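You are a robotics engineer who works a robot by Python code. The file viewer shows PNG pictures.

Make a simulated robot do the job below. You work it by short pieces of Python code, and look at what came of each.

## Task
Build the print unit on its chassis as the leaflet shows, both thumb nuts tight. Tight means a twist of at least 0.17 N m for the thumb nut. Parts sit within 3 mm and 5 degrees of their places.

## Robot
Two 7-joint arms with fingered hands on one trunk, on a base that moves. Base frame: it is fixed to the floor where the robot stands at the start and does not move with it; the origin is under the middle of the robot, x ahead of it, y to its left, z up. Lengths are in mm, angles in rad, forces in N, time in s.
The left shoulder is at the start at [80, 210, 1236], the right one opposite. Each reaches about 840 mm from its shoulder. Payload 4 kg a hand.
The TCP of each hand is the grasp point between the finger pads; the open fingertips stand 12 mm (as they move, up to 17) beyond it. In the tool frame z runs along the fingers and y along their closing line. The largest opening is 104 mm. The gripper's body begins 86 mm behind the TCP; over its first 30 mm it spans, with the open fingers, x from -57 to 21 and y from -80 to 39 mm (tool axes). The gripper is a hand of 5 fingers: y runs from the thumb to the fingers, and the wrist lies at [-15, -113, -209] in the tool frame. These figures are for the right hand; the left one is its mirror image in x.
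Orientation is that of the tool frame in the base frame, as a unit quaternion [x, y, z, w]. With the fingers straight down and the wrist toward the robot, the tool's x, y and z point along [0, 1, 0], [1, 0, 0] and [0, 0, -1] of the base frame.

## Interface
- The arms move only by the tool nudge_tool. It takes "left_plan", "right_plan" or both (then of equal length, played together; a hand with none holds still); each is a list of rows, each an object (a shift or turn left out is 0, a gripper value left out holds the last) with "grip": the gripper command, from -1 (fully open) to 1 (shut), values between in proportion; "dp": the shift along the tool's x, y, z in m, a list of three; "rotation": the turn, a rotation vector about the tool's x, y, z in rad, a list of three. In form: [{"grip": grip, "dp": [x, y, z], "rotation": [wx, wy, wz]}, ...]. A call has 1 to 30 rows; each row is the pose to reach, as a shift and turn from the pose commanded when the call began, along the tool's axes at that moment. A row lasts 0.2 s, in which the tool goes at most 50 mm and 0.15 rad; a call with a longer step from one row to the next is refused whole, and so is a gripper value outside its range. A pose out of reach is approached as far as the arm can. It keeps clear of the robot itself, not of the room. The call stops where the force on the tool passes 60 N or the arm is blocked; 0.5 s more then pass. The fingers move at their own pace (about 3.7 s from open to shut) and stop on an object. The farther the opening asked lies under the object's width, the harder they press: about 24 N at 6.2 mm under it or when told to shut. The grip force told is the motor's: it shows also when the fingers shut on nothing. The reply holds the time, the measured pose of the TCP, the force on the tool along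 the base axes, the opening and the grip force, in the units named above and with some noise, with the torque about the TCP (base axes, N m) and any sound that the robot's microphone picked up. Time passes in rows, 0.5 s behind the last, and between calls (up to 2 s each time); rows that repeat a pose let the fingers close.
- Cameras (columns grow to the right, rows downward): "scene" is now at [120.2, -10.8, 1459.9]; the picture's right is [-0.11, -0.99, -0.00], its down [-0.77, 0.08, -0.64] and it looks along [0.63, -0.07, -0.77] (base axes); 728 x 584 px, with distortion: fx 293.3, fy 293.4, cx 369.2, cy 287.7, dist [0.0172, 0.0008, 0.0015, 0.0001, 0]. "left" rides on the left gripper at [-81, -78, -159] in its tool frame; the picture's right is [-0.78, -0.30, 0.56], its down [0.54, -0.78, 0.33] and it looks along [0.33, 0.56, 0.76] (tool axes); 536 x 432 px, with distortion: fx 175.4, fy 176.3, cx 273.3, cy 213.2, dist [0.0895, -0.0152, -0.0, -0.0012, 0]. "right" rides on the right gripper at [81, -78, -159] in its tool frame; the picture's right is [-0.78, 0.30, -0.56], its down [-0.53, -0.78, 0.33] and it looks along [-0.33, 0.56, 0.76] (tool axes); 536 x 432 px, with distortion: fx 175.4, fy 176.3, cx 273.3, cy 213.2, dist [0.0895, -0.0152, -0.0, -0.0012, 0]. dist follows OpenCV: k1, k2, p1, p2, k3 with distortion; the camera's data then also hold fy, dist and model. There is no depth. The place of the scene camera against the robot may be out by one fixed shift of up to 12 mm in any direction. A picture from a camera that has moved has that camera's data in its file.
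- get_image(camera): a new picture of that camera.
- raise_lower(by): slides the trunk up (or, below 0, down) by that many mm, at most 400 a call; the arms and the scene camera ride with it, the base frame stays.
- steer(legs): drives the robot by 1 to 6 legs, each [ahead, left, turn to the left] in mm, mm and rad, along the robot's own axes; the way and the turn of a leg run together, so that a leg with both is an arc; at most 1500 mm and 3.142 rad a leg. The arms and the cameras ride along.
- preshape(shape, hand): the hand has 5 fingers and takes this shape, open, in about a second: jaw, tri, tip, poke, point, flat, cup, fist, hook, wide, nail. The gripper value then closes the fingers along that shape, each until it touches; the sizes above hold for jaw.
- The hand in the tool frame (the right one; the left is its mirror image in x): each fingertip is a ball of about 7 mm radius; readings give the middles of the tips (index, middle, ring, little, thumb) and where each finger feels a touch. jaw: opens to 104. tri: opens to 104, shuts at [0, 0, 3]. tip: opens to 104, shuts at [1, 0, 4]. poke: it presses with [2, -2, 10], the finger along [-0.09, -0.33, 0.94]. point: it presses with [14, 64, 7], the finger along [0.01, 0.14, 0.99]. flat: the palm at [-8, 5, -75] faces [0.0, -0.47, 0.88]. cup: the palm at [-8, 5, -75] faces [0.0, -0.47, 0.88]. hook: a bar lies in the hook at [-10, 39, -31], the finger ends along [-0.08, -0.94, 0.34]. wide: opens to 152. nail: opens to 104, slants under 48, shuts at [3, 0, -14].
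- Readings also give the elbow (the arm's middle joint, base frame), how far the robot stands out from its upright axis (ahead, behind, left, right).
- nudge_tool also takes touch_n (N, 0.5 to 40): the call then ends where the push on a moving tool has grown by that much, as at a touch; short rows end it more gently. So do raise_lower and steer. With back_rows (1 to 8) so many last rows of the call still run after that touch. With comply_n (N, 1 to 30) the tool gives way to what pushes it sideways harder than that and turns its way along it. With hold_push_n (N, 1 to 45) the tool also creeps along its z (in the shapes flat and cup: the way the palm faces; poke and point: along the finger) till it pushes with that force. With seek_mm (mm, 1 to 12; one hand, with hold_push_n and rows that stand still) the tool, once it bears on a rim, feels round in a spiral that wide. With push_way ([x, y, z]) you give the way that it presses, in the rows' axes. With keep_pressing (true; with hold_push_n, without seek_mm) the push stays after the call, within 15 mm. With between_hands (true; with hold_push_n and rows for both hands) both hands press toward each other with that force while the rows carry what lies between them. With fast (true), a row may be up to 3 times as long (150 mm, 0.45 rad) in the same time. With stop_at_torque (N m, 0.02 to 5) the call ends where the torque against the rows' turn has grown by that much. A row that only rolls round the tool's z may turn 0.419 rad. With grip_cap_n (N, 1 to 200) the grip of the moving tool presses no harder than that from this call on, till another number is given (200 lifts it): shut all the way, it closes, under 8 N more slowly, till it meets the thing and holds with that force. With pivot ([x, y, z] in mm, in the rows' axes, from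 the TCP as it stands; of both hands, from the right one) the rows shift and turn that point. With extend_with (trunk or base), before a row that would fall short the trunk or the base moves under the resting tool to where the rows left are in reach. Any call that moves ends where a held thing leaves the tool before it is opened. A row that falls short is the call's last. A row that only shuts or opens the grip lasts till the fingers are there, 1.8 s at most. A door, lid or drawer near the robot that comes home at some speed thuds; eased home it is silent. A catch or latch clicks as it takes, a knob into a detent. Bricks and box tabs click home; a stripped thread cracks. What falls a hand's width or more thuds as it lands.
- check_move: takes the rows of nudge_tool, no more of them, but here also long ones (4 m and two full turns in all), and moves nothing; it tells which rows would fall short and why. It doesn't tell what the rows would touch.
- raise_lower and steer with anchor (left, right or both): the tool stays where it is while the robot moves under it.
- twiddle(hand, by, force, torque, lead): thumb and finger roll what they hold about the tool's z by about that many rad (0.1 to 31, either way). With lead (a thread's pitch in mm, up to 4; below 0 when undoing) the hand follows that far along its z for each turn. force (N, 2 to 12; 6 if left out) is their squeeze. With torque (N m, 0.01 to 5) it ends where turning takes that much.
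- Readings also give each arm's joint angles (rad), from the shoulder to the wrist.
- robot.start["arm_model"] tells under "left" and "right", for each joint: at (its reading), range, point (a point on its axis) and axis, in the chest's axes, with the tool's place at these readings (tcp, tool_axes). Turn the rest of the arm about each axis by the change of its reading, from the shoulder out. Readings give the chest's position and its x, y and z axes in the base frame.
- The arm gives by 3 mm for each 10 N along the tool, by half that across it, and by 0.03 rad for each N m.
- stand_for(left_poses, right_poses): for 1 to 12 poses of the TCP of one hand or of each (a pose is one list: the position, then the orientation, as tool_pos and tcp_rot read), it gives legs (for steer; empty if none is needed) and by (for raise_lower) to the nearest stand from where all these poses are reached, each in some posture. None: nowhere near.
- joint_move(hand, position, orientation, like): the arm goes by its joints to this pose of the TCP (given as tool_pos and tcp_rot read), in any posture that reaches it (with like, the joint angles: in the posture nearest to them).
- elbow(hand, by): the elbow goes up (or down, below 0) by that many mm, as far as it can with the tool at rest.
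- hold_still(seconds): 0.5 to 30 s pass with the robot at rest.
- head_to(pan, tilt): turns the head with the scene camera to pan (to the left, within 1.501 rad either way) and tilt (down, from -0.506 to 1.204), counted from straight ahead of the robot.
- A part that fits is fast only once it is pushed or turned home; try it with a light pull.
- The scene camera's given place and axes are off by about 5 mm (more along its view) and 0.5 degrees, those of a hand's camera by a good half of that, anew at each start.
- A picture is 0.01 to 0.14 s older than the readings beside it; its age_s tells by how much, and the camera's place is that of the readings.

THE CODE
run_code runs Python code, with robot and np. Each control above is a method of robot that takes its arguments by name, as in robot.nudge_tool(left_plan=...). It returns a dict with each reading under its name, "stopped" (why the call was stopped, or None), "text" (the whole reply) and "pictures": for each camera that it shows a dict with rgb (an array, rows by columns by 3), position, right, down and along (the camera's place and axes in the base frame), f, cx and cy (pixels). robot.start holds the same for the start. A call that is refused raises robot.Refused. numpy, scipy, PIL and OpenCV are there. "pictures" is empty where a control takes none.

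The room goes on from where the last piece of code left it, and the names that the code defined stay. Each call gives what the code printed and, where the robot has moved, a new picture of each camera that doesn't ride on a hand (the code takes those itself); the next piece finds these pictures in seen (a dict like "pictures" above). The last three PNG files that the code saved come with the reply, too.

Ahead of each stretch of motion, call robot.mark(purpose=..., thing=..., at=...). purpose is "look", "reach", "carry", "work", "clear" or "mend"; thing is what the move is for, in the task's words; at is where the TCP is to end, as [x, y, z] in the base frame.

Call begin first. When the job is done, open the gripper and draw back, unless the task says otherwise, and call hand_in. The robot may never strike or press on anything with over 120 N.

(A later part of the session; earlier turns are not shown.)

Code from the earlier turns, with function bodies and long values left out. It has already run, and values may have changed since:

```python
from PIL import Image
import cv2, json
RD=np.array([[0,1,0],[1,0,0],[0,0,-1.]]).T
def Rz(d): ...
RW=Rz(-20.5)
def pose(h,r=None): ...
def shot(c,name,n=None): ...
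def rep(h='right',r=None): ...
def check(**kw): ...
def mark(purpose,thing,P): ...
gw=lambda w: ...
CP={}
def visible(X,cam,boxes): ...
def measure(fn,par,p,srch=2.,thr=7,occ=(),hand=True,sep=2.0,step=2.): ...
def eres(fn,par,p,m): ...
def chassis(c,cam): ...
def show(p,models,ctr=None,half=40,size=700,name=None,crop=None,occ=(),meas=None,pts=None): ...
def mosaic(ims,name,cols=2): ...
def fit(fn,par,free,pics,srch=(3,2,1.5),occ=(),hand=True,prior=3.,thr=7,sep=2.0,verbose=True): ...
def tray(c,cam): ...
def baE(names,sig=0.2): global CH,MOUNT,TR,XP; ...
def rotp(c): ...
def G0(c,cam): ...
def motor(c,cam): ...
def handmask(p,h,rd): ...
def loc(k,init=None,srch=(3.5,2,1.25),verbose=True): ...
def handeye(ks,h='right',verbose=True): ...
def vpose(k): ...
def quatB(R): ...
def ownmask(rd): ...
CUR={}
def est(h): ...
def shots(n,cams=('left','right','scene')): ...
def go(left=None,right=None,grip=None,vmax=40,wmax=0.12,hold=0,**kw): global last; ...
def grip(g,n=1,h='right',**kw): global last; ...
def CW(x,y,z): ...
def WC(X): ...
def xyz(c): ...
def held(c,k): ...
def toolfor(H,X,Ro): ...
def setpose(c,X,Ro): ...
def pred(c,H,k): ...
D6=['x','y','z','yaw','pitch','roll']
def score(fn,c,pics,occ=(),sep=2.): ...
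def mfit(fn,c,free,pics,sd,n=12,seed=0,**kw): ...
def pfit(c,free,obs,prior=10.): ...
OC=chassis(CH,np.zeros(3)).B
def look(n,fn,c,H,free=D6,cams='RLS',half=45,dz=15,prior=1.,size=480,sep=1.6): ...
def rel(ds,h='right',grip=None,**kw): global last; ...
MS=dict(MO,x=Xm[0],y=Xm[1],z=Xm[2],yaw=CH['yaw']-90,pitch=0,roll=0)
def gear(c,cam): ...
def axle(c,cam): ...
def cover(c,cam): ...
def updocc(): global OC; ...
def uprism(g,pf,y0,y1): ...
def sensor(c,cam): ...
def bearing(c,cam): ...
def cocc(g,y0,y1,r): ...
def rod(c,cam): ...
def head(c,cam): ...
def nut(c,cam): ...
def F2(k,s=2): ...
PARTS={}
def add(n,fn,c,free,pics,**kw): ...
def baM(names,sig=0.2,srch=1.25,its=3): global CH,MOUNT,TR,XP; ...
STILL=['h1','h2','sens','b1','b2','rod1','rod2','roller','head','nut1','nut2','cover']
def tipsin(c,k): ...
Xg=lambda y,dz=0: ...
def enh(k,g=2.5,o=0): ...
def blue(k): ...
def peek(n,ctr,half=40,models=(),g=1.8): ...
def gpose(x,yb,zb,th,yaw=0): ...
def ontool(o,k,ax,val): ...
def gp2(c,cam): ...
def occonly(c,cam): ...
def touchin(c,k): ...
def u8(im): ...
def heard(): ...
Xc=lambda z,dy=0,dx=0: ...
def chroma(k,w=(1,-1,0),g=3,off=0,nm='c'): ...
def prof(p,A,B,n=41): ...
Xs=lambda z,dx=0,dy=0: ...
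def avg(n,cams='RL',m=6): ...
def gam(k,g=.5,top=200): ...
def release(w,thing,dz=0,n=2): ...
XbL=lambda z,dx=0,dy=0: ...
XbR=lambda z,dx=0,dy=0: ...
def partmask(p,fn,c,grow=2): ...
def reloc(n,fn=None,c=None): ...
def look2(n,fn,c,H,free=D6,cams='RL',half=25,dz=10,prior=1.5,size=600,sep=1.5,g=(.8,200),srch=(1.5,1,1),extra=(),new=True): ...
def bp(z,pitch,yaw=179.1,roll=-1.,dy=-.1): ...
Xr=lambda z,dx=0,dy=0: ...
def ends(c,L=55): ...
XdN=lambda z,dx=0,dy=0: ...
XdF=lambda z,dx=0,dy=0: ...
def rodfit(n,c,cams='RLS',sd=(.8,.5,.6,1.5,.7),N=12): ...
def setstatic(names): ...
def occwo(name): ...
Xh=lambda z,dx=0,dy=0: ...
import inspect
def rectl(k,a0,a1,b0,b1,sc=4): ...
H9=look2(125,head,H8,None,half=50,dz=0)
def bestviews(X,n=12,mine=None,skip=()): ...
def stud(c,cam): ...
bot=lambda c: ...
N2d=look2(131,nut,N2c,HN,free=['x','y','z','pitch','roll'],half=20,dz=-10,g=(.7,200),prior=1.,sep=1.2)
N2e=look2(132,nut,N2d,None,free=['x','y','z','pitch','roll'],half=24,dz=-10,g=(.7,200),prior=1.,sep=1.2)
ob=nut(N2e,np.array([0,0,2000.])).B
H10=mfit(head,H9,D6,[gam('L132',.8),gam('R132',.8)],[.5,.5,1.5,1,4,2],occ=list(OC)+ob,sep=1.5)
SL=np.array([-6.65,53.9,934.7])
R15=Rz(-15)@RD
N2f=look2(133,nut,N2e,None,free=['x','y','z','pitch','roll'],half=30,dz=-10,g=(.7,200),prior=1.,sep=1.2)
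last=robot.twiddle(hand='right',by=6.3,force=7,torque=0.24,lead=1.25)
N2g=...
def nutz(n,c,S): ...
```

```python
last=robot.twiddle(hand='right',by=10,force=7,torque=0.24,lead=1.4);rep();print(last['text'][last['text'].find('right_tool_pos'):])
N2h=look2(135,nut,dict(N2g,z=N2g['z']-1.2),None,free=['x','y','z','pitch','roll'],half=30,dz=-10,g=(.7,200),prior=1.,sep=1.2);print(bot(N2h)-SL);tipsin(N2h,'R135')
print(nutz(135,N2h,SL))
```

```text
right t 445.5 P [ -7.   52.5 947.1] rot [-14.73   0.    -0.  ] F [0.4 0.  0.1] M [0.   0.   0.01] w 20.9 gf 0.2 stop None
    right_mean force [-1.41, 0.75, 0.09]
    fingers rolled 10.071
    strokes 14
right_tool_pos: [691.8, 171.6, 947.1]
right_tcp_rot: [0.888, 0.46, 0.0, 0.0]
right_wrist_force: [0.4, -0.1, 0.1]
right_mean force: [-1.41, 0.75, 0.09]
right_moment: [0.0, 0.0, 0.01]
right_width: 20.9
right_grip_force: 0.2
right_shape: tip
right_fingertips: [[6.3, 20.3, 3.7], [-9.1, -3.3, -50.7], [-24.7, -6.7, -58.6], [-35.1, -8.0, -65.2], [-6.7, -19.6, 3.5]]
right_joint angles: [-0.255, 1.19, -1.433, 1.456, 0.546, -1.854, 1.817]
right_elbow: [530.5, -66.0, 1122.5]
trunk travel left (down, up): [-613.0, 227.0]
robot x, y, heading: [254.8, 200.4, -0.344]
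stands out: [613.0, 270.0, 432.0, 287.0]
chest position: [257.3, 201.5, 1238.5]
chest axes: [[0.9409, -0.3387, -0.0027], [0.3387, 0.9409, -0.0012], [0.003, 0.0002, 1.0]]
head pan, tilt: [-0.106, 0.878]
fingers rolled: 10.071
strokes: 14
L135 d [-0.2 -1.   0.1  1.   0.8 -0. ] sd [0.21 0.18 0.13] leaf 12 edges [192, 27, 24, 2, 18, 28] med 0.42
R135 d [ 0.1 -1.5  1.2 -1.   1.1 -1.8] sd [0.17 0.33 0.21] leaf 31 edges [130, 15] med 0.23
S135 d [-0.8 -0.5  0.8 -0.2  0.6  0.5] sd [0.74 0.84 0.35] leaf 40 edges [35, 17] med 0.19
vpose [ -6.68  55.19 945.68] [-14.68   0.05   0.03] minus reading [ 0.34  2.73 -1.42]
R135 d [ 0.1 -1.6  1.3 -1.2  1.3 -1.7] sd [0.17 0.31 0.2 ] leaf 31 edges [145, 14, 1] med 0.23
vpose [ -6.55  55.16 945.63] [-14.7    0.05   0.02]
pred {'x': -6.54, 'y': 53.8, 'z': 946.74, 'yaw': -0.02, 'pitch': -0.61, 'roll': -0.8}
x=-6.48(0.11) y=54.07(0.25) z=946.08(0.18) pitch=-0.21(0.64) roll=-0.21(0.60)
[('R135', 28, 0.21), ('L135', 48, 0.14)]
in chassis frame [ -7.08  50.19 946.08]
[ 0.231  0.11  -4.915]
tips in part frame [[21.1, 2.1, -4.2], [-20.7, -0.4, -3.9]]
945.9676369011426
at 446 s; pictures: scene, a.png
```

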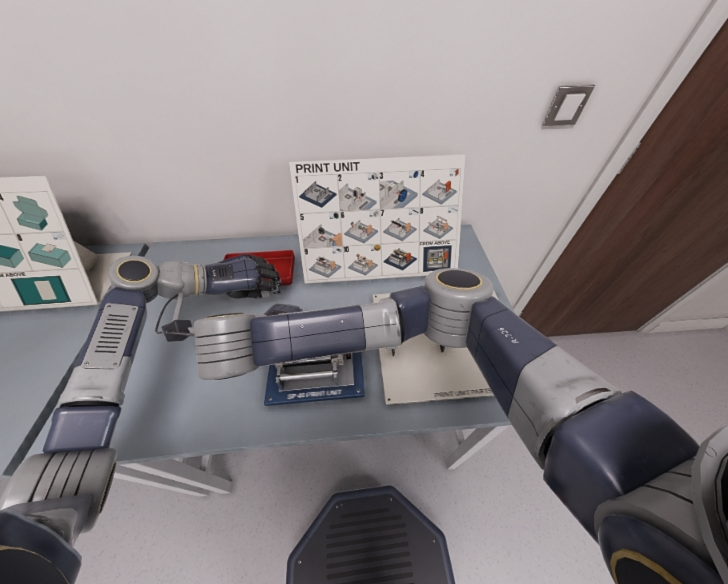

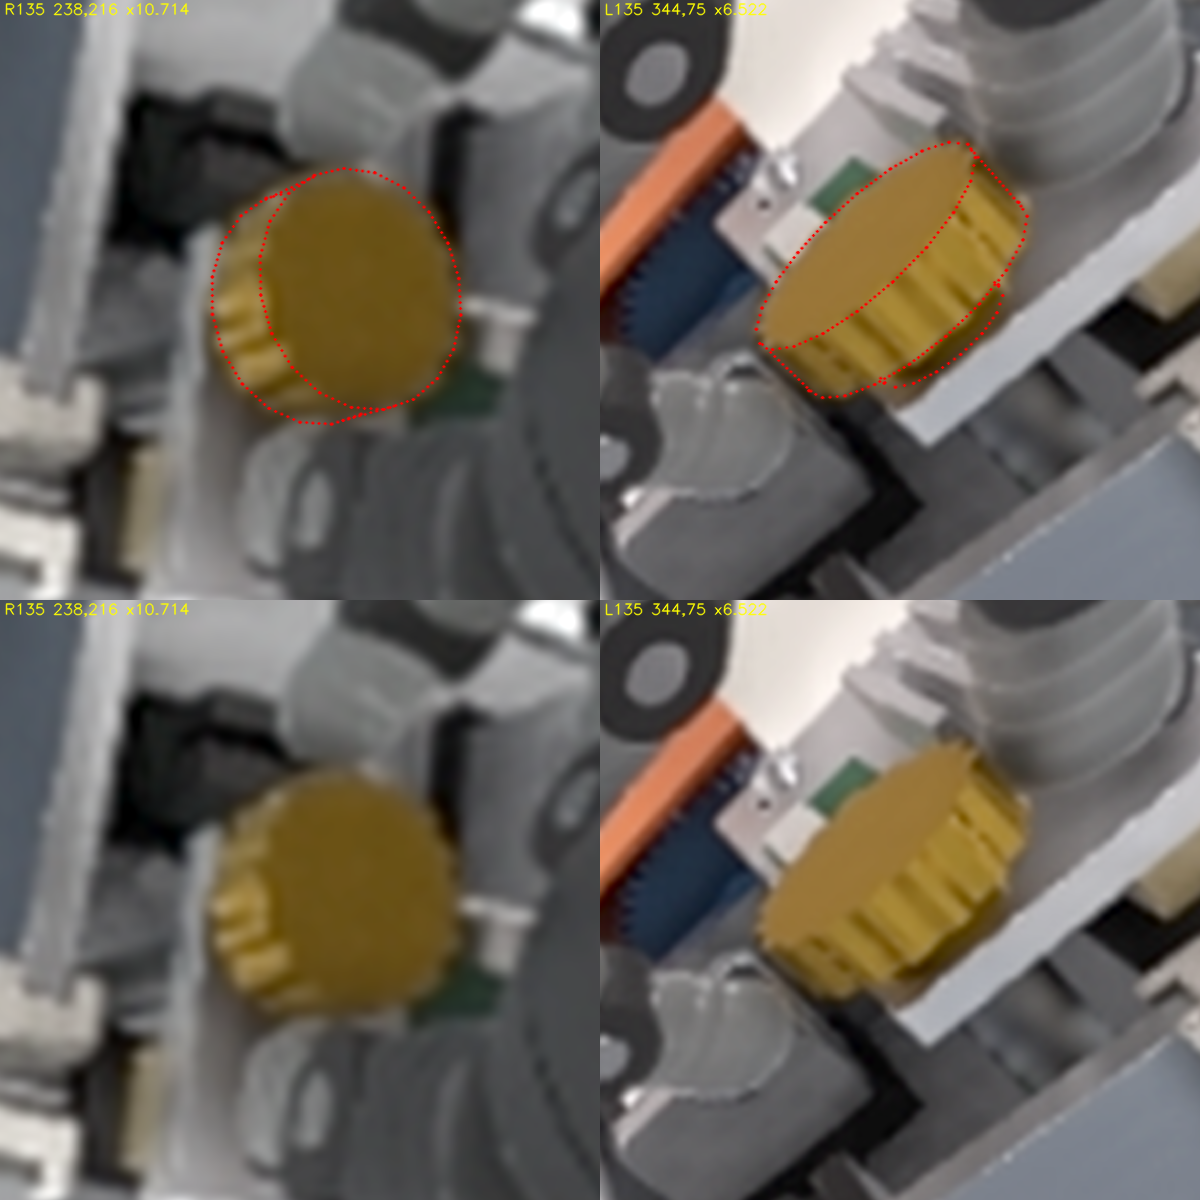

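```python
last=robot.twiddle(hand='right',by=4,force=8,torque=0.24,lead=1.0);rep();print(last['text'][last['text'].find('right_tool_pos'):])
N2i=look2(136,nut,N2h,None,free=['x','y','z','pitch','roll'],half=30,dz=-10,g=(.7,200),prior=1.,sep=1.2);print(bot(N2i)-SL);tipsin(N2i,'R136')
print(nutz(136,N2i,SL))
```

```text
right t 471.9 P [ 11.8  56.2 933.7] rot [-99.52  -0.34   0.03] F [ 5.   1.3 -0.3] M [ 0.03 -0.02  0.13] w 33.7 gf 0.0 stop it turns too hard, or the strokes slip, at about 0.20 N m
    right_mean force [3.76, -0.22, -0.21]
    right_touch [[-5.2, 28.9, 4.0], None, None, None, None]
    fingers rolled 3.63
    strokes 5
right_tool_pos: [710.7, 168.5, 933.7]
right_tcp_rot: [0.966, -0.259, 0.003, 0.0]
right_wrist_force: [5.1, -0.5, -0.3]
right_mean force: [3.76, -0.22, -0.21]
right_moment: [0.02, -0.03, 0.13]
right_width: 33.7
right_grip_force: 0.0
right_shape: tip
right_fingertips: [[0.0, 23.7, 4.0], [-7.8, -4.2, -46.9], [-24.9, -7.0, -55.3], [-35.4, -7.6, -62.1], [0.1, -24.0, 3.6]]
right_touch: [[-5.2, 28.9, 4.0], -, -, -, -]
right_joint angles: [-0.698, 1.435, -1.71, 0.384, 1.443, -1.998, 2.812]
right_elbow: [543.8, 61.4, 1201.9]
trunk travel left (down, up): [-614.0, 226.0]
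robot x, y, heading: [254.8, 200.4, -0.344]
stands out: [614.0, 270.0, 432.0, 299.0]
chest position: [259.0, 201.0, 1239.5]
chest axes: [[0.9409, -0.3387, -0.0038], [0.3387, 0.9409, -0.0019], [0.0042, 0.0005, 1.0]]
head pan, tilt: [-0.106, 0.878]
fingers rolled: 3.63
strokes: 5
stopped: it turns too hard, or the strokes slip, at about 0.20 N m
L136 d [-0.  -1.1  0.   0.7  0.6  0.6] sd [0.25 0.14 0.15] leaf 12 edges [215, 22, 4, 4] med 0.41
R136 d [ 0.3  0.2  0.4 -0.2  0.1 -0.5] sd [0.27 0.19 0.27] leaf 0 edges [112, 66, 54, 23, 21, 26, 33] med 0.34
S136 d [-0.5 -0.4  0.9  0.   0.4  0.2] sd [0.64 0.77 0.36] leaf 34 edges [71, 19, 5] med 0.25
vpose [ 11.47  58.53 933.93] [-99.6   -0.35   0.26] minus reading [-0.3   2.35  0.23]
R136 d [ 0.3  0.2  0.5 -0.2  0.2 -0.5] sd [0.27 0.19 0.26] leaf 0 edges [154, 67, 54, 23, 21, 26, 32] med 0.35
vpose [ 11.46  58.48 933.9 ] [-99.6   -0.35   0.26]
pred {'x': -6.48, 'y': 54.07, 'z': 946.08, 'yaw': -0.02, 'pitch': -0.21, 'roll': -0.21}
x=-6.60(0.12) y=55.15(0.45) z=946.19(0.24) pitch=-0.19(0.63) roll=0.17(0.59)
[('R136', 9, 0.29), ('L136', 54, 0.2)]
in chassis frame [ -7.22  51.26 946.19]
touch in part frame [[8.1, -24.3, -16.4]]
[ 0.098  1.294 -4.809]
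tips in part frame [[14.1, -20.1, -16.4], [22.1, 27.0, -15.9]]
945.5212308691548
at 472 s; pictures: scene, a.png
```

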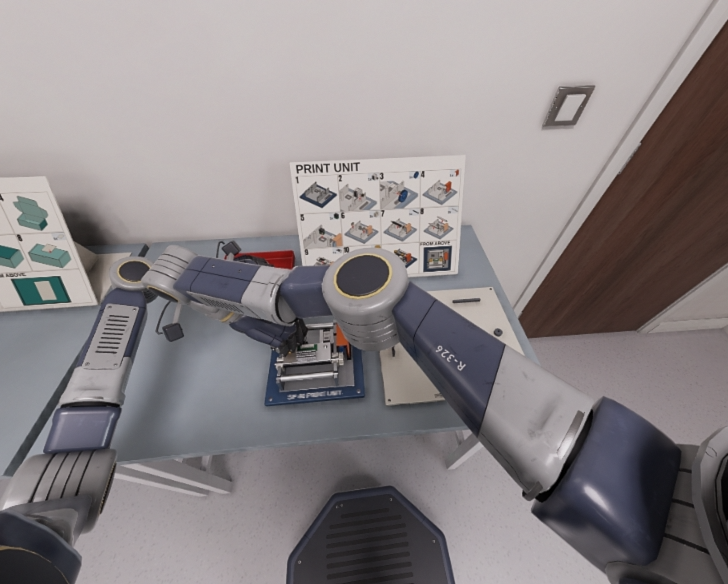

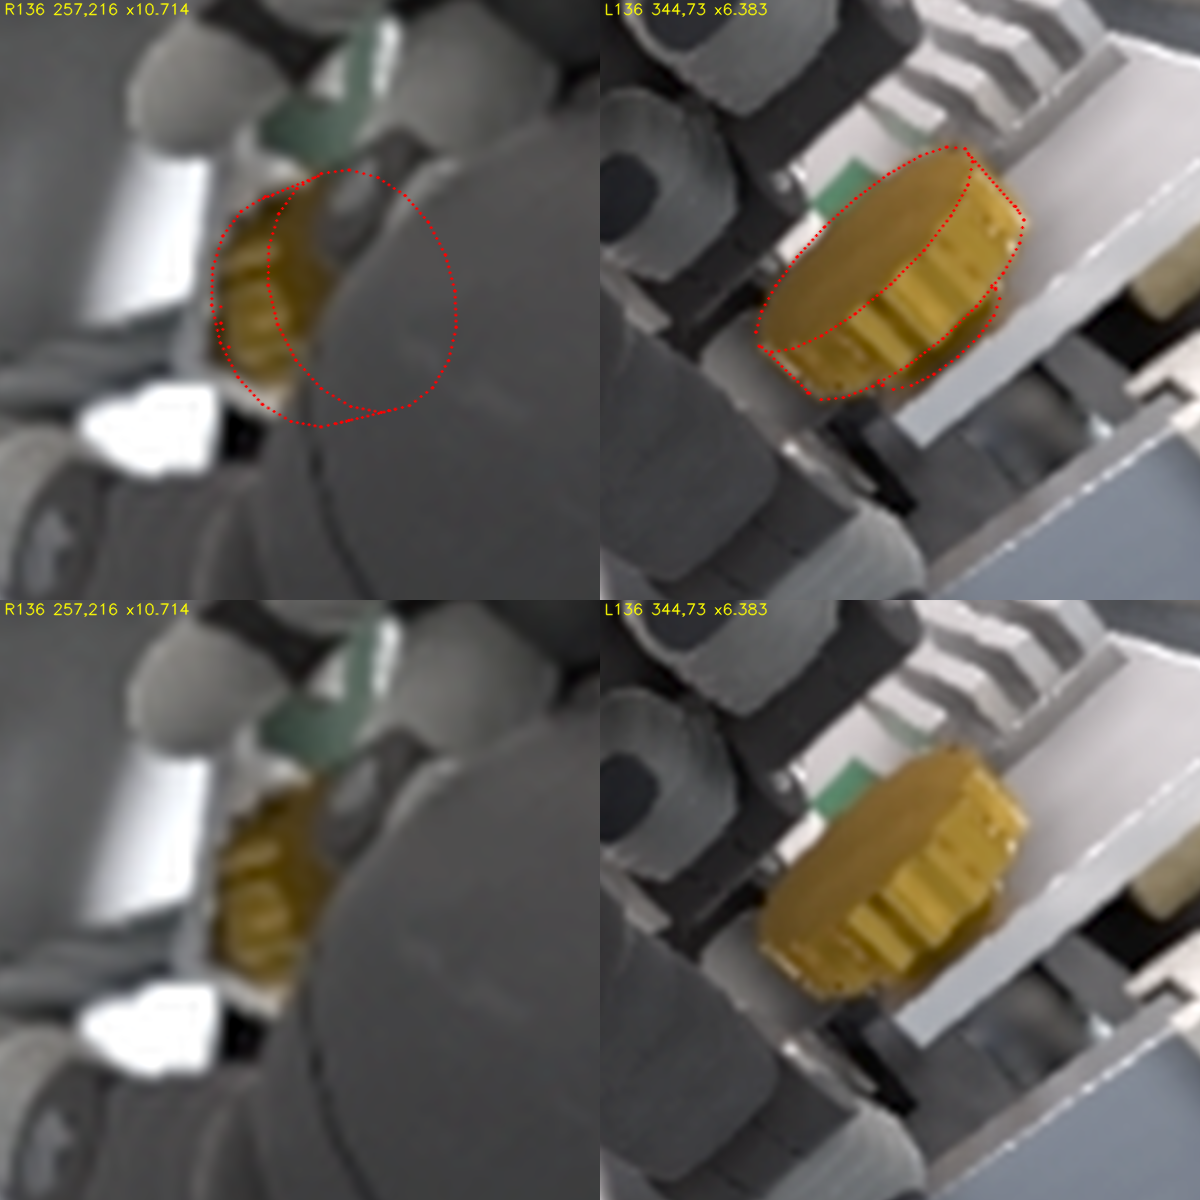

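```python
rep('left')
mosaic([cv2.resize(CP[k]['rgb'],None,fx=1.5,fy=1.5,interpolation=cv2.INTER_LANCZOS4) for k in('L135','R135','L136','R136')],'b.png',2)
Image.fromarray(cv2.resize(CP['S136']['rgb'][200:440,100:440],None,fx=4,fy=4,interpolation=cv2.INTER_LANCZOS4)).save('a.png')
P_,R_=vpose('R136');print((np.array(last['right_fingertips'])@R_.T+P_).round(1), P_+R_@[-15,-113,-209], CP['R136']['position'],CP['L136']['position'])
Pl,Rl=pose('left');print(Pl+Rl@[15,-113,-209])
```

```text
left t 471.9 P [137.2 100.5 944.4] rot [-85.67 -20.01 -24.43] F [ 0.7 -0.2  1. ] M [ 0.04  0.   -0.01] w 9.1 gf 0.1 stop it turns too hard, or the strokes slip, at about 0.20 N m
    left_mean force [0.1, -0.07, 0.01]
    fingers rolled 3.63
    strokes 5
[[  7.5  35.1 929.8]
 [  4.2  63.7 980.8]
 [-12.3  69.3 989.1]
 [-22.6  71.6 995.9]
 [ 15.6  82.1 930.4]] [  14.251  171.438 1143.439] [ 102.36   124.765 1093.756] [  -1.976  221.16  1025.039]
[  71.728  286.272 1078.124]
at 472 s; pictures: b.png, a.png
```

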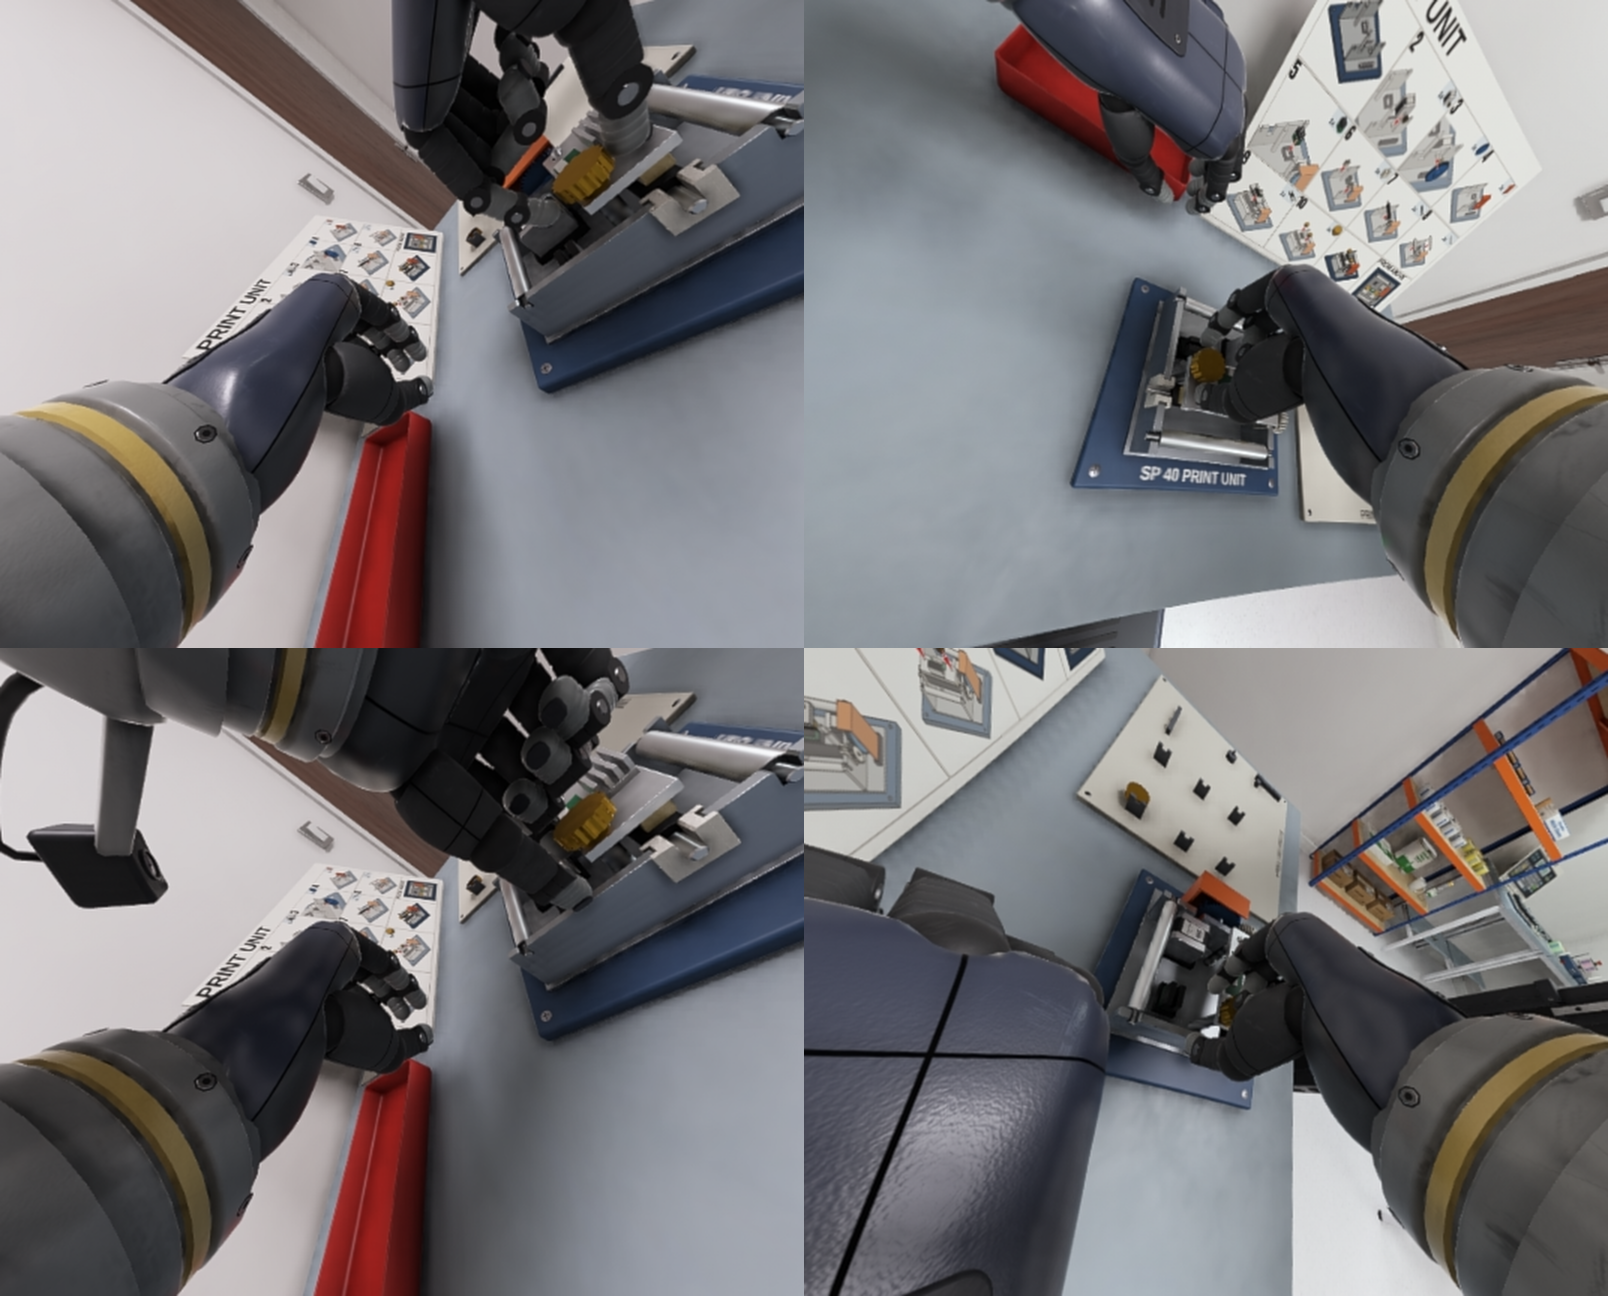

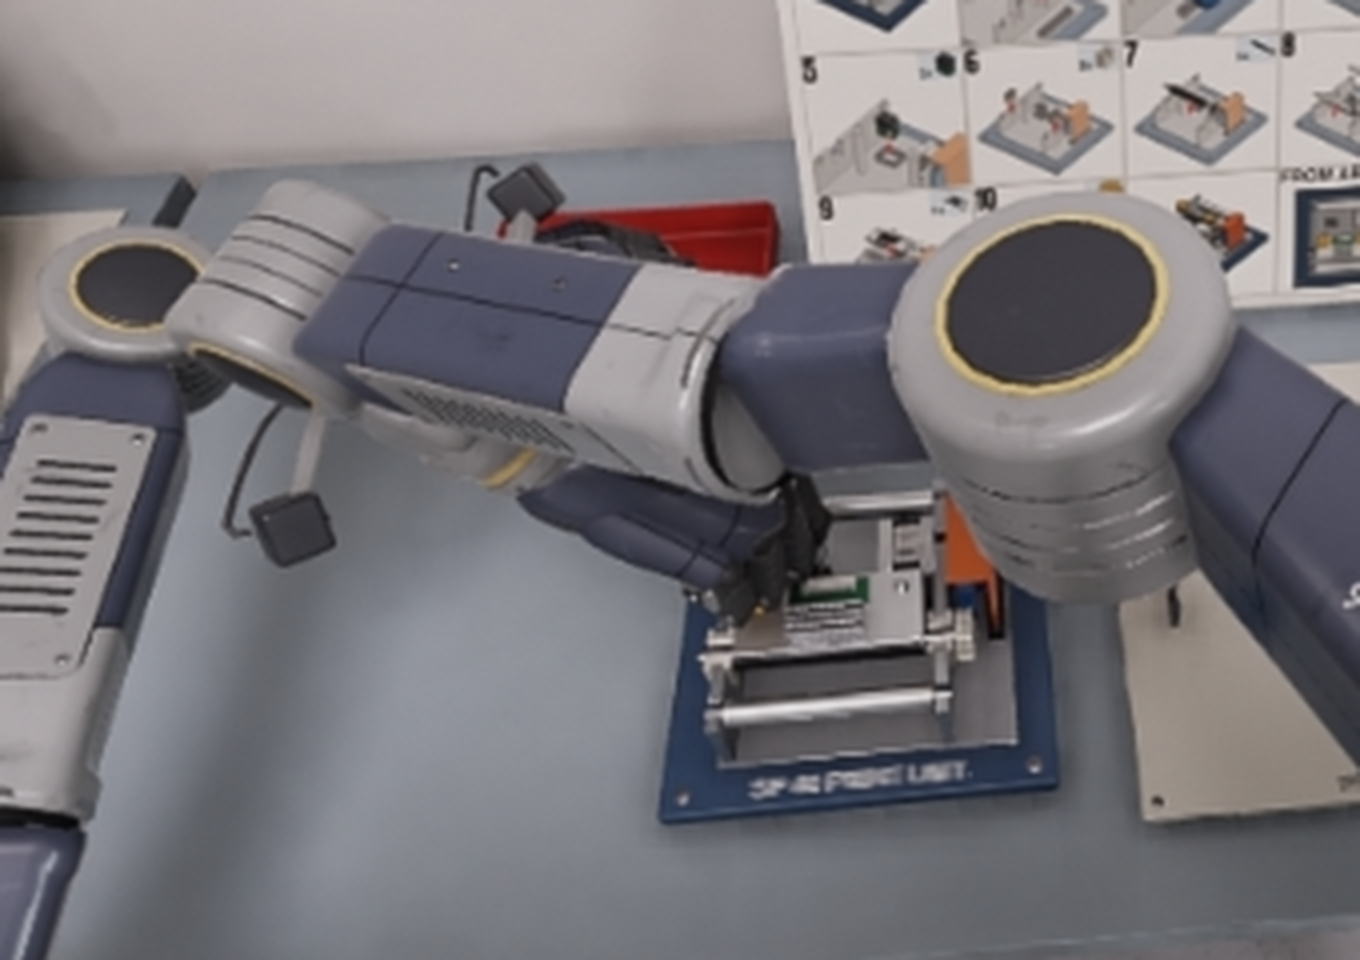

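```python
P0,R0=pose('right')
print(robot.check_move(right_plan=[{'dp':[0,0,0]}])['text'])
check(right=[(P0+[3,0,0],R0),(P0+[3,0,15],R0),(P0+[3,0,32],R0)])
check(right=[(P0+[3,0,2],Rz(3)@R0),(P0+[4,0,15],Rz(10)@R0),(P0+[4,0,32],Rz(20)@R0),(P0+[-18,-4,36],Rz(110)@R0)])
ob=nut(N2i,np.array([0,0,2000.])).B
H11=mfit(head,H10,D6,[gam('L136',.8),gam('R136',.8),'S136'],[.5,.5,.5,1,1,1],occ=list(OC)+ob,sep=1.5,n=4)
ms=[PARTS[m][:2] for m in('sens','rod1','rod2','cover','b1','b2','roller')]+[(motor,MS),(head,H11)]
mosaic([show(gam(k,.6,200),m,[20,10,900],75,750,occ=list(OC)+ob+head(H11,np.array([0,0,2000.])).B) for m in(ms,[]) for k in('R136','S136')],'a.png',2)
```

```text
every row is in reach
right fingertips at the last pose, as now bent (base frame): [[695.0, 149.0, 930.0], [702.0, 177.0, 981.0], [689.0, 188.0, 989.0], [680.0, 194.0, 996.0], [719.0, 190.0, 931.0]]
every row is in reach
right fingertips at the last pose, as now bent (base frame): [[698.0, 147.0, 962.0], [705.0, 175.0, 1013.0], [692.0, 187.0, 1021.0], [683.0, 193.0, 1028.0], [722.0, 189.0, 963.0]]
every row is in reach
right fingertips at the last pose, as now bent (base frame): [[713.0, 167.0, 966.0], [684.0, 164.0, 1017.0], [678.0, 148.0, 1025.0], [675.0, 137.0, 1032.0], [665.0, 176.0, 967.0]]
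140.2 [-7.45, 17.5, 929.99, -0.26, 0.38, -0.47]
139.9 [-7.44, 17.5, 930.0, -0.26, 0.37, -0.49]
139.9 [-7.45, 17.49, 929.98, -0.26, 0.35, -0.45]
x=-7.44(0.05) y=17.49(0.20) z=930.01(0.13) yaw=-0.25(0.11) pitch=0.34(0.21) roll=-0.50(0.14)
[('L136', 125, 0.12), ('R136', 35, 0.41), ('S136', 65, 0.41)]
at 472 s; pictures: scene, a.png
```

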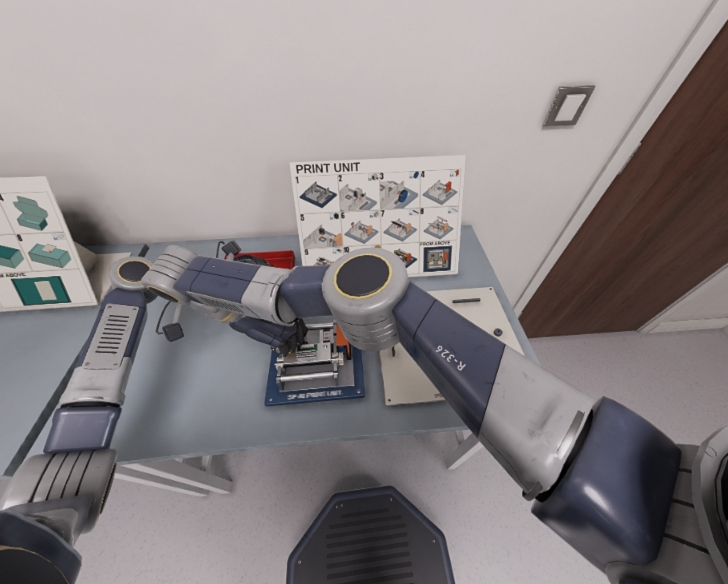

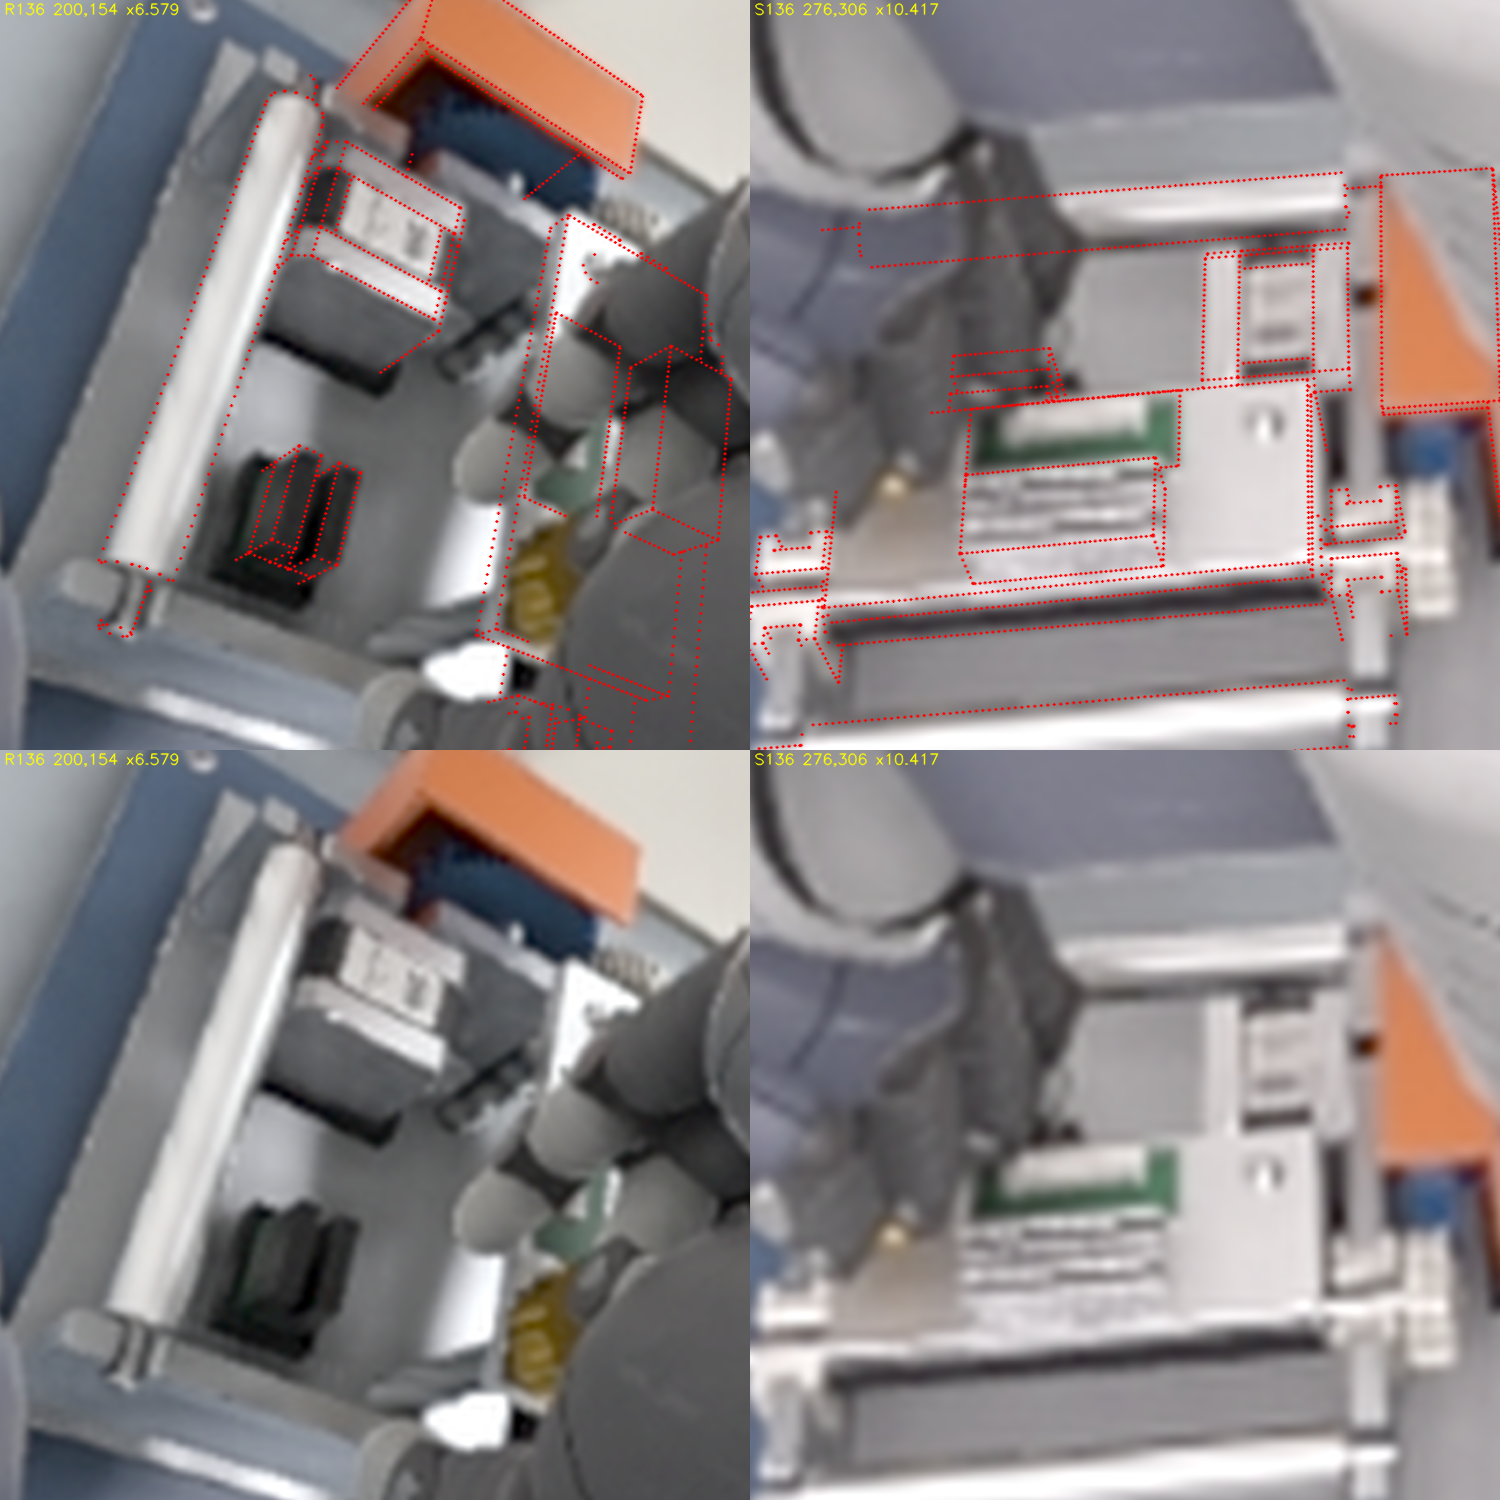

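```python
P0,R0=est('right');Rt=Rz(10)@RD
mark('mend','thumb nut',[SL[0],SL[1],947])
go(right=[(P0+[3.5,0,1.5],Rz(1)@R0),(P0+[5,0,15],Rz(5)@R0),(P0+[4,0,34],Rz(12)@R0),([SL[0],SL[1],970],Rt)],vmax=7,wmax=.12,grip=gw(38))
rep('left');print(last['right_joint angles'],last.get('right_touch'))
N2j=look2(137,nut,dict(N2h,z=945.8),None,free=['x','y','z','pitch','roll'],half=40,dz=-10,g=(.7,200),prior=1.,sep=1.2);print(bot(N2j)-SL)
print(nutz(137,N2j,SL))
```

```text
right t 476.6 P [ -9.6  51.5 970.5] rot [10.11  0.16 -0.04] F [-0.5  0.4  0. ] M [ 0.01 -0.02  0.  ] w 38.1 gf 0.1 stop None
    right joints allow a turn about the tool's z of [2.094, -1.047]
left t 476.6 P [136.7 100.4 944.7] rot [-85.67 -20.01 -24.43] F [-0.5  0.2 -1.1] M [-0.01 -0.01  0.01] w 9.1 gf 0.1 stop None
[-0.136, 1.698, -1.908, 1.651, 1.004, -1.304, 1.794] None
L137 d [-0.2 -1.2 -0.1  0.4  0.6  1.6] sd [0.21 0.14 0.13] leaf 12 edges [237, 45, 66, 8, 17, 33] med 0.44
R137 d [ 0.8 -0.3  0.7 -0.9  2.2  0.5] sd [0.25 0.27 0.2 ] leaf 21 edges [144, 17, 2, 8] med 0.27
S137 d [-0.5 -0.2  1.   0.3  0.2  0.3] sd [0.69 0.79 0.34] leaf 27 edges [58, 38, 1, 2, 5, 2] med 0.3
vpose [ -9.92  52.28 969.25] [10.04  0.14 -0.05] minus reading [-0.28  0.8  -1.25]
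R137 d [ 0.8 -0.3  0.7 -0.9  2.1  0.5] sd [0.24 0.27 0.2 ] leaf 21 edges [143, 17, 2, 8] med 0.25
vpose [ -9.91  52.28 969.29] [10.04  0.14 -0.05]
pred {'x': -6.48, 'y': 54.07, 'z': 945.8, 'yaw': -0.02, 'pitch': -0.21, 'roll': -0.21}
x=-6.41(0.14) y=54.12(0.26) z=945.85(0.19) pitch=1.24(0.83) roll=-0.14(0.66)
[('R137', 30, 0.27), ('L137', 47, 0.23)]
in chassis frame [ -7.01  50.24 945.85]
[-0.11   0.182 -5.143]
945.7700478556293
at 477 s; pictures: scene, a.png
```

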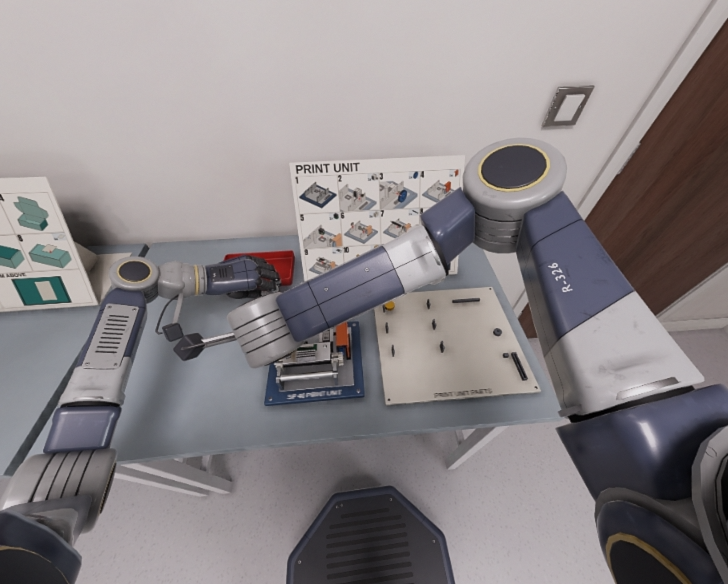

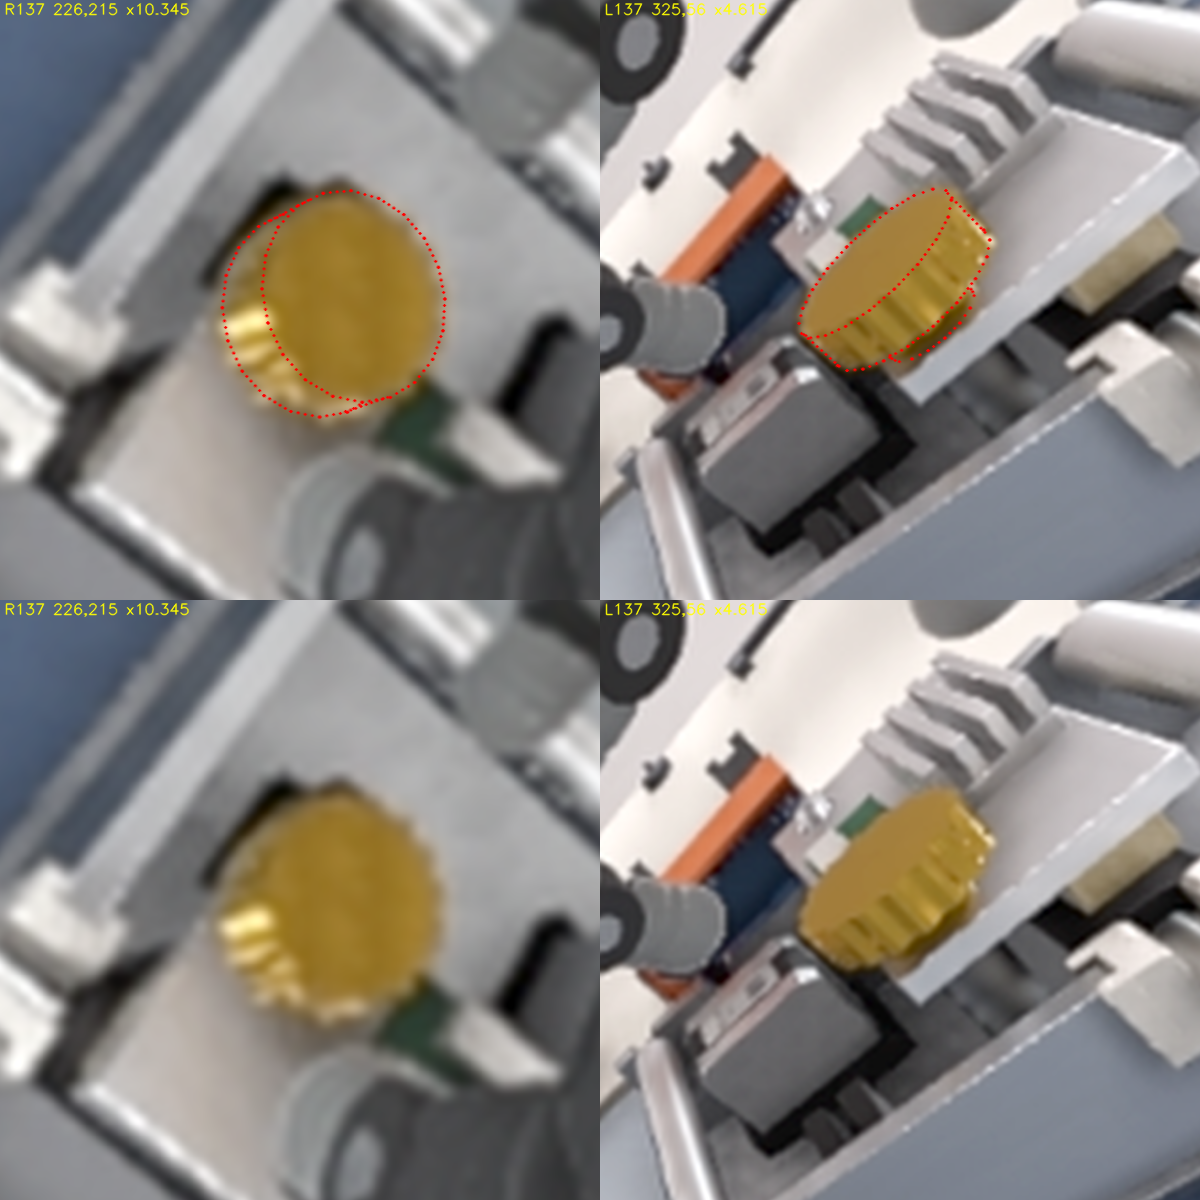

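```python
PARTS['head']=(head,H11,D6)
NL=dict(N2j,x=-6.55,y=53.95,z=945.8,pitch=0,roll=0)
Rt=Rz(8)@RD;Pg=xyz(NL)+[0,0,.6]-Rt@[-.3,-.7,0]
mark('reach','thumb nut',Pg)
e=est('right');last=robot.preshape(shape='tri',hand='right');CUR['right']=(last['clock'],)+tuple(e);rep()
assert last['stopped'] is None
go(right=[(Pg+[0,0,18],Rt),(Pg+[0,0,8],Rt)],vmax=1.5,grip=gw(33))
peek(138,xyz(NL),35,[(nut,NL)],1.2)
P_,R_=vpose('R138');print(((np.array(last['right_fingertips'])@R_.T+P_)-xyz(NL)).round(1)[[0,1,4]])
```

```text
right t 477.5 P [ -9.5  51.5 970.3] rot [9.95 0.2  0.11] F [-0.4  0.   0. ] M [ 0.01 -0.01 -0.02] w 96.3 gf 0.1 stop None
right t 480.4 P [ -5.7  55.2 955.8] rot [ 7.91 -0.04 -0.16] F [-1.  -1.1  0.5] M [-0.05  0.    0.02] w 34.5 gf 0.1 stop None
    right joints allow a turn about the tool's z of [2.094, -1.047]
L138 d [-0.1 -1.1  0.2  0.5  0.6  0.9] sd [0.21 0.16 0.14] leaf 12 edges [207, 32, 21, 16, 25] med 0.43
R138 d [-1.  -0.  -0.  -1.   1.1 -0.7] sd [0.2  0.25 0.18] leaf 23 edges [155, 13, 9] med 0.31
S138 d [-0.6 -0.4  0.9  0.1  0.3  0.6] sd [0.71 0.8  0.34] leaf 28 edges [53, 33, 2, 5, 1] med 0.28
vpose [ -5.92  54.95 954.93] [ 7.87 -0.   -0.23] minus reading [-0.23 -0.26 -0.87]
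touch []
tips [[16.9, 62.9, 951.0], [18.7, 46.0, 950.7], [-9.8, 25.6, 1010.3], [-9.8, 13.9, 1017.1], [-30.2, 47.8, 951.6]] [[8.2, 24.9, 3.9], [-8.8, 24.2, 4.3], [-24.9, -7.0, -55.3], [-36.5, -8.8, -62.0], [0.3, -23.9, 3.3]]
[[ 24.2  12.5   5.2]
 [ 25.8  -4.4   4.9]
 [-23.1  -2.    5.8]]
at 480 s; pictures: scene, a.png
```

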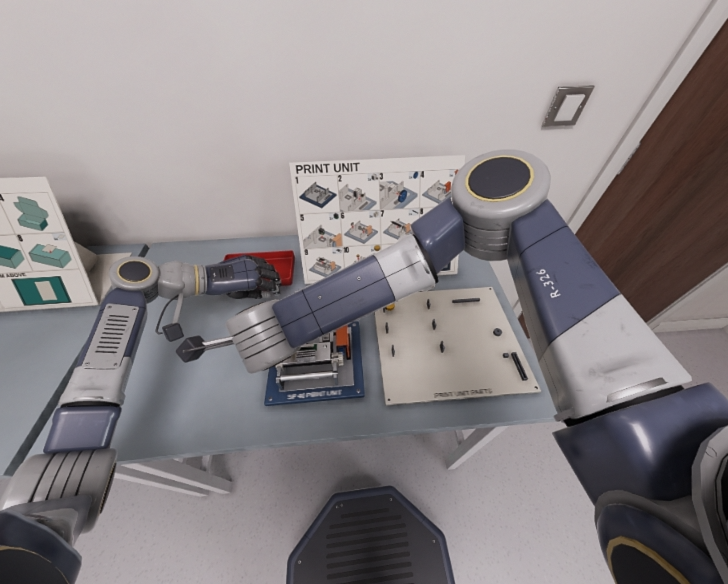

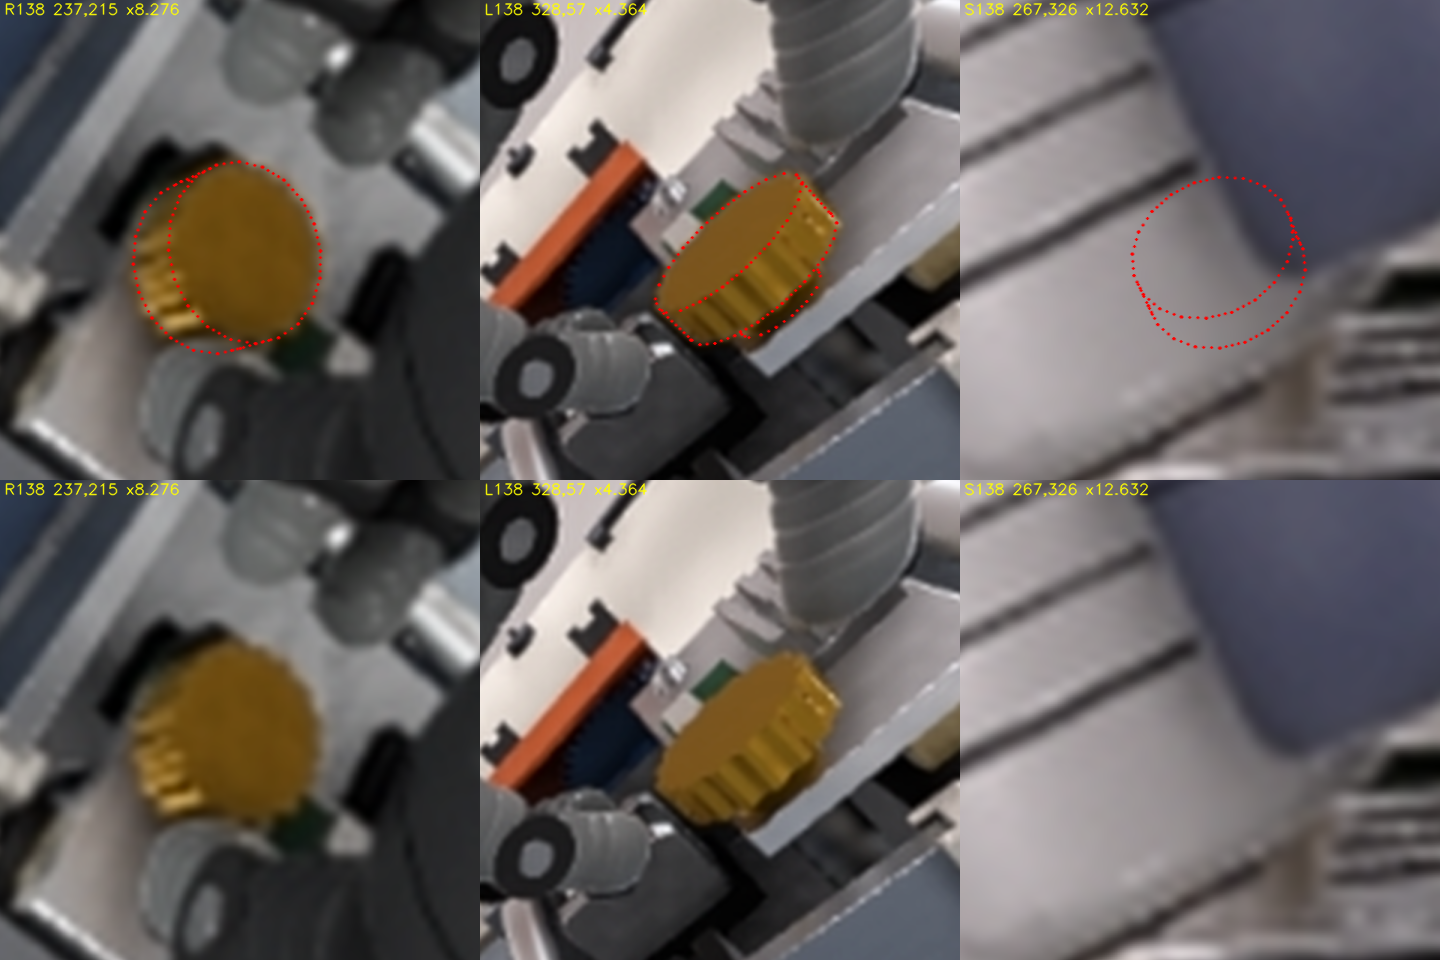

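```python
Pg=xyz(NL)+[0,0,0]-Rt@[-.2,0,0]
go(right=[(Pg,Rt)],vmax=3,touch_n=4)
assert last['stopped'] is None
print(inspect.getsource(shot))
def wrench(n=16):
    rs=[robot.get_image(camera='right') for i in range(n)]
    F=np.array([r['right_wrist_force'] for r in rs])@RW;M=np.array([r['right_moment'] for r in rs])@RW
    print('clock',rs[0]['clock'],rs[-1]['clock'],'F',F.mean(0).round(2),'M',M.mean(0).round(3),'sd',M.std(0).round(3));return F.mean(0),M.mean(0)
W0=wrench()
peek(139,xyz(NL),35,[(nut,NL)],1.2)
P_,R_=vpose('R139');print(((np.array(last['right_fingertips'])@R_.T+P_)-xyz(NL)).round(1)[[0,1,4]])
```

```text
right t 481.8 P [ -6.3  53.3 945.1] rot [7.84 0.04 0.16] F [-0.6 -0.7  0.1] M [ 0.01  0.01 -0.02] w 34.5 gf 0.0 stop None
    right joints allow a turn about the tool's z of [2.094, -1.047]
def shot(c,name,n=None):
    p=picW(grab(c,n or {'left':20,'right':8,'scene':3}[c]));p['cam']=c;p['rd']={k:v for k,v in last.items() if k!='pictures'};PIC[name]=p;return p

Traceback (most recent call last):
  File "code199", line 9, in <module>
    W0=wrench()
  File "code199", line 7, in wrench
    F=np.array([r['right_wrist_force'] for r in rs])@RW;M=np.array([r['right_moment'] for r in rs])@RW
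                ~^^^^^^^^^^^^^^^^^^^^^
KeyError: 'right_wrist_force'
at 482 s; pictures: scene
```

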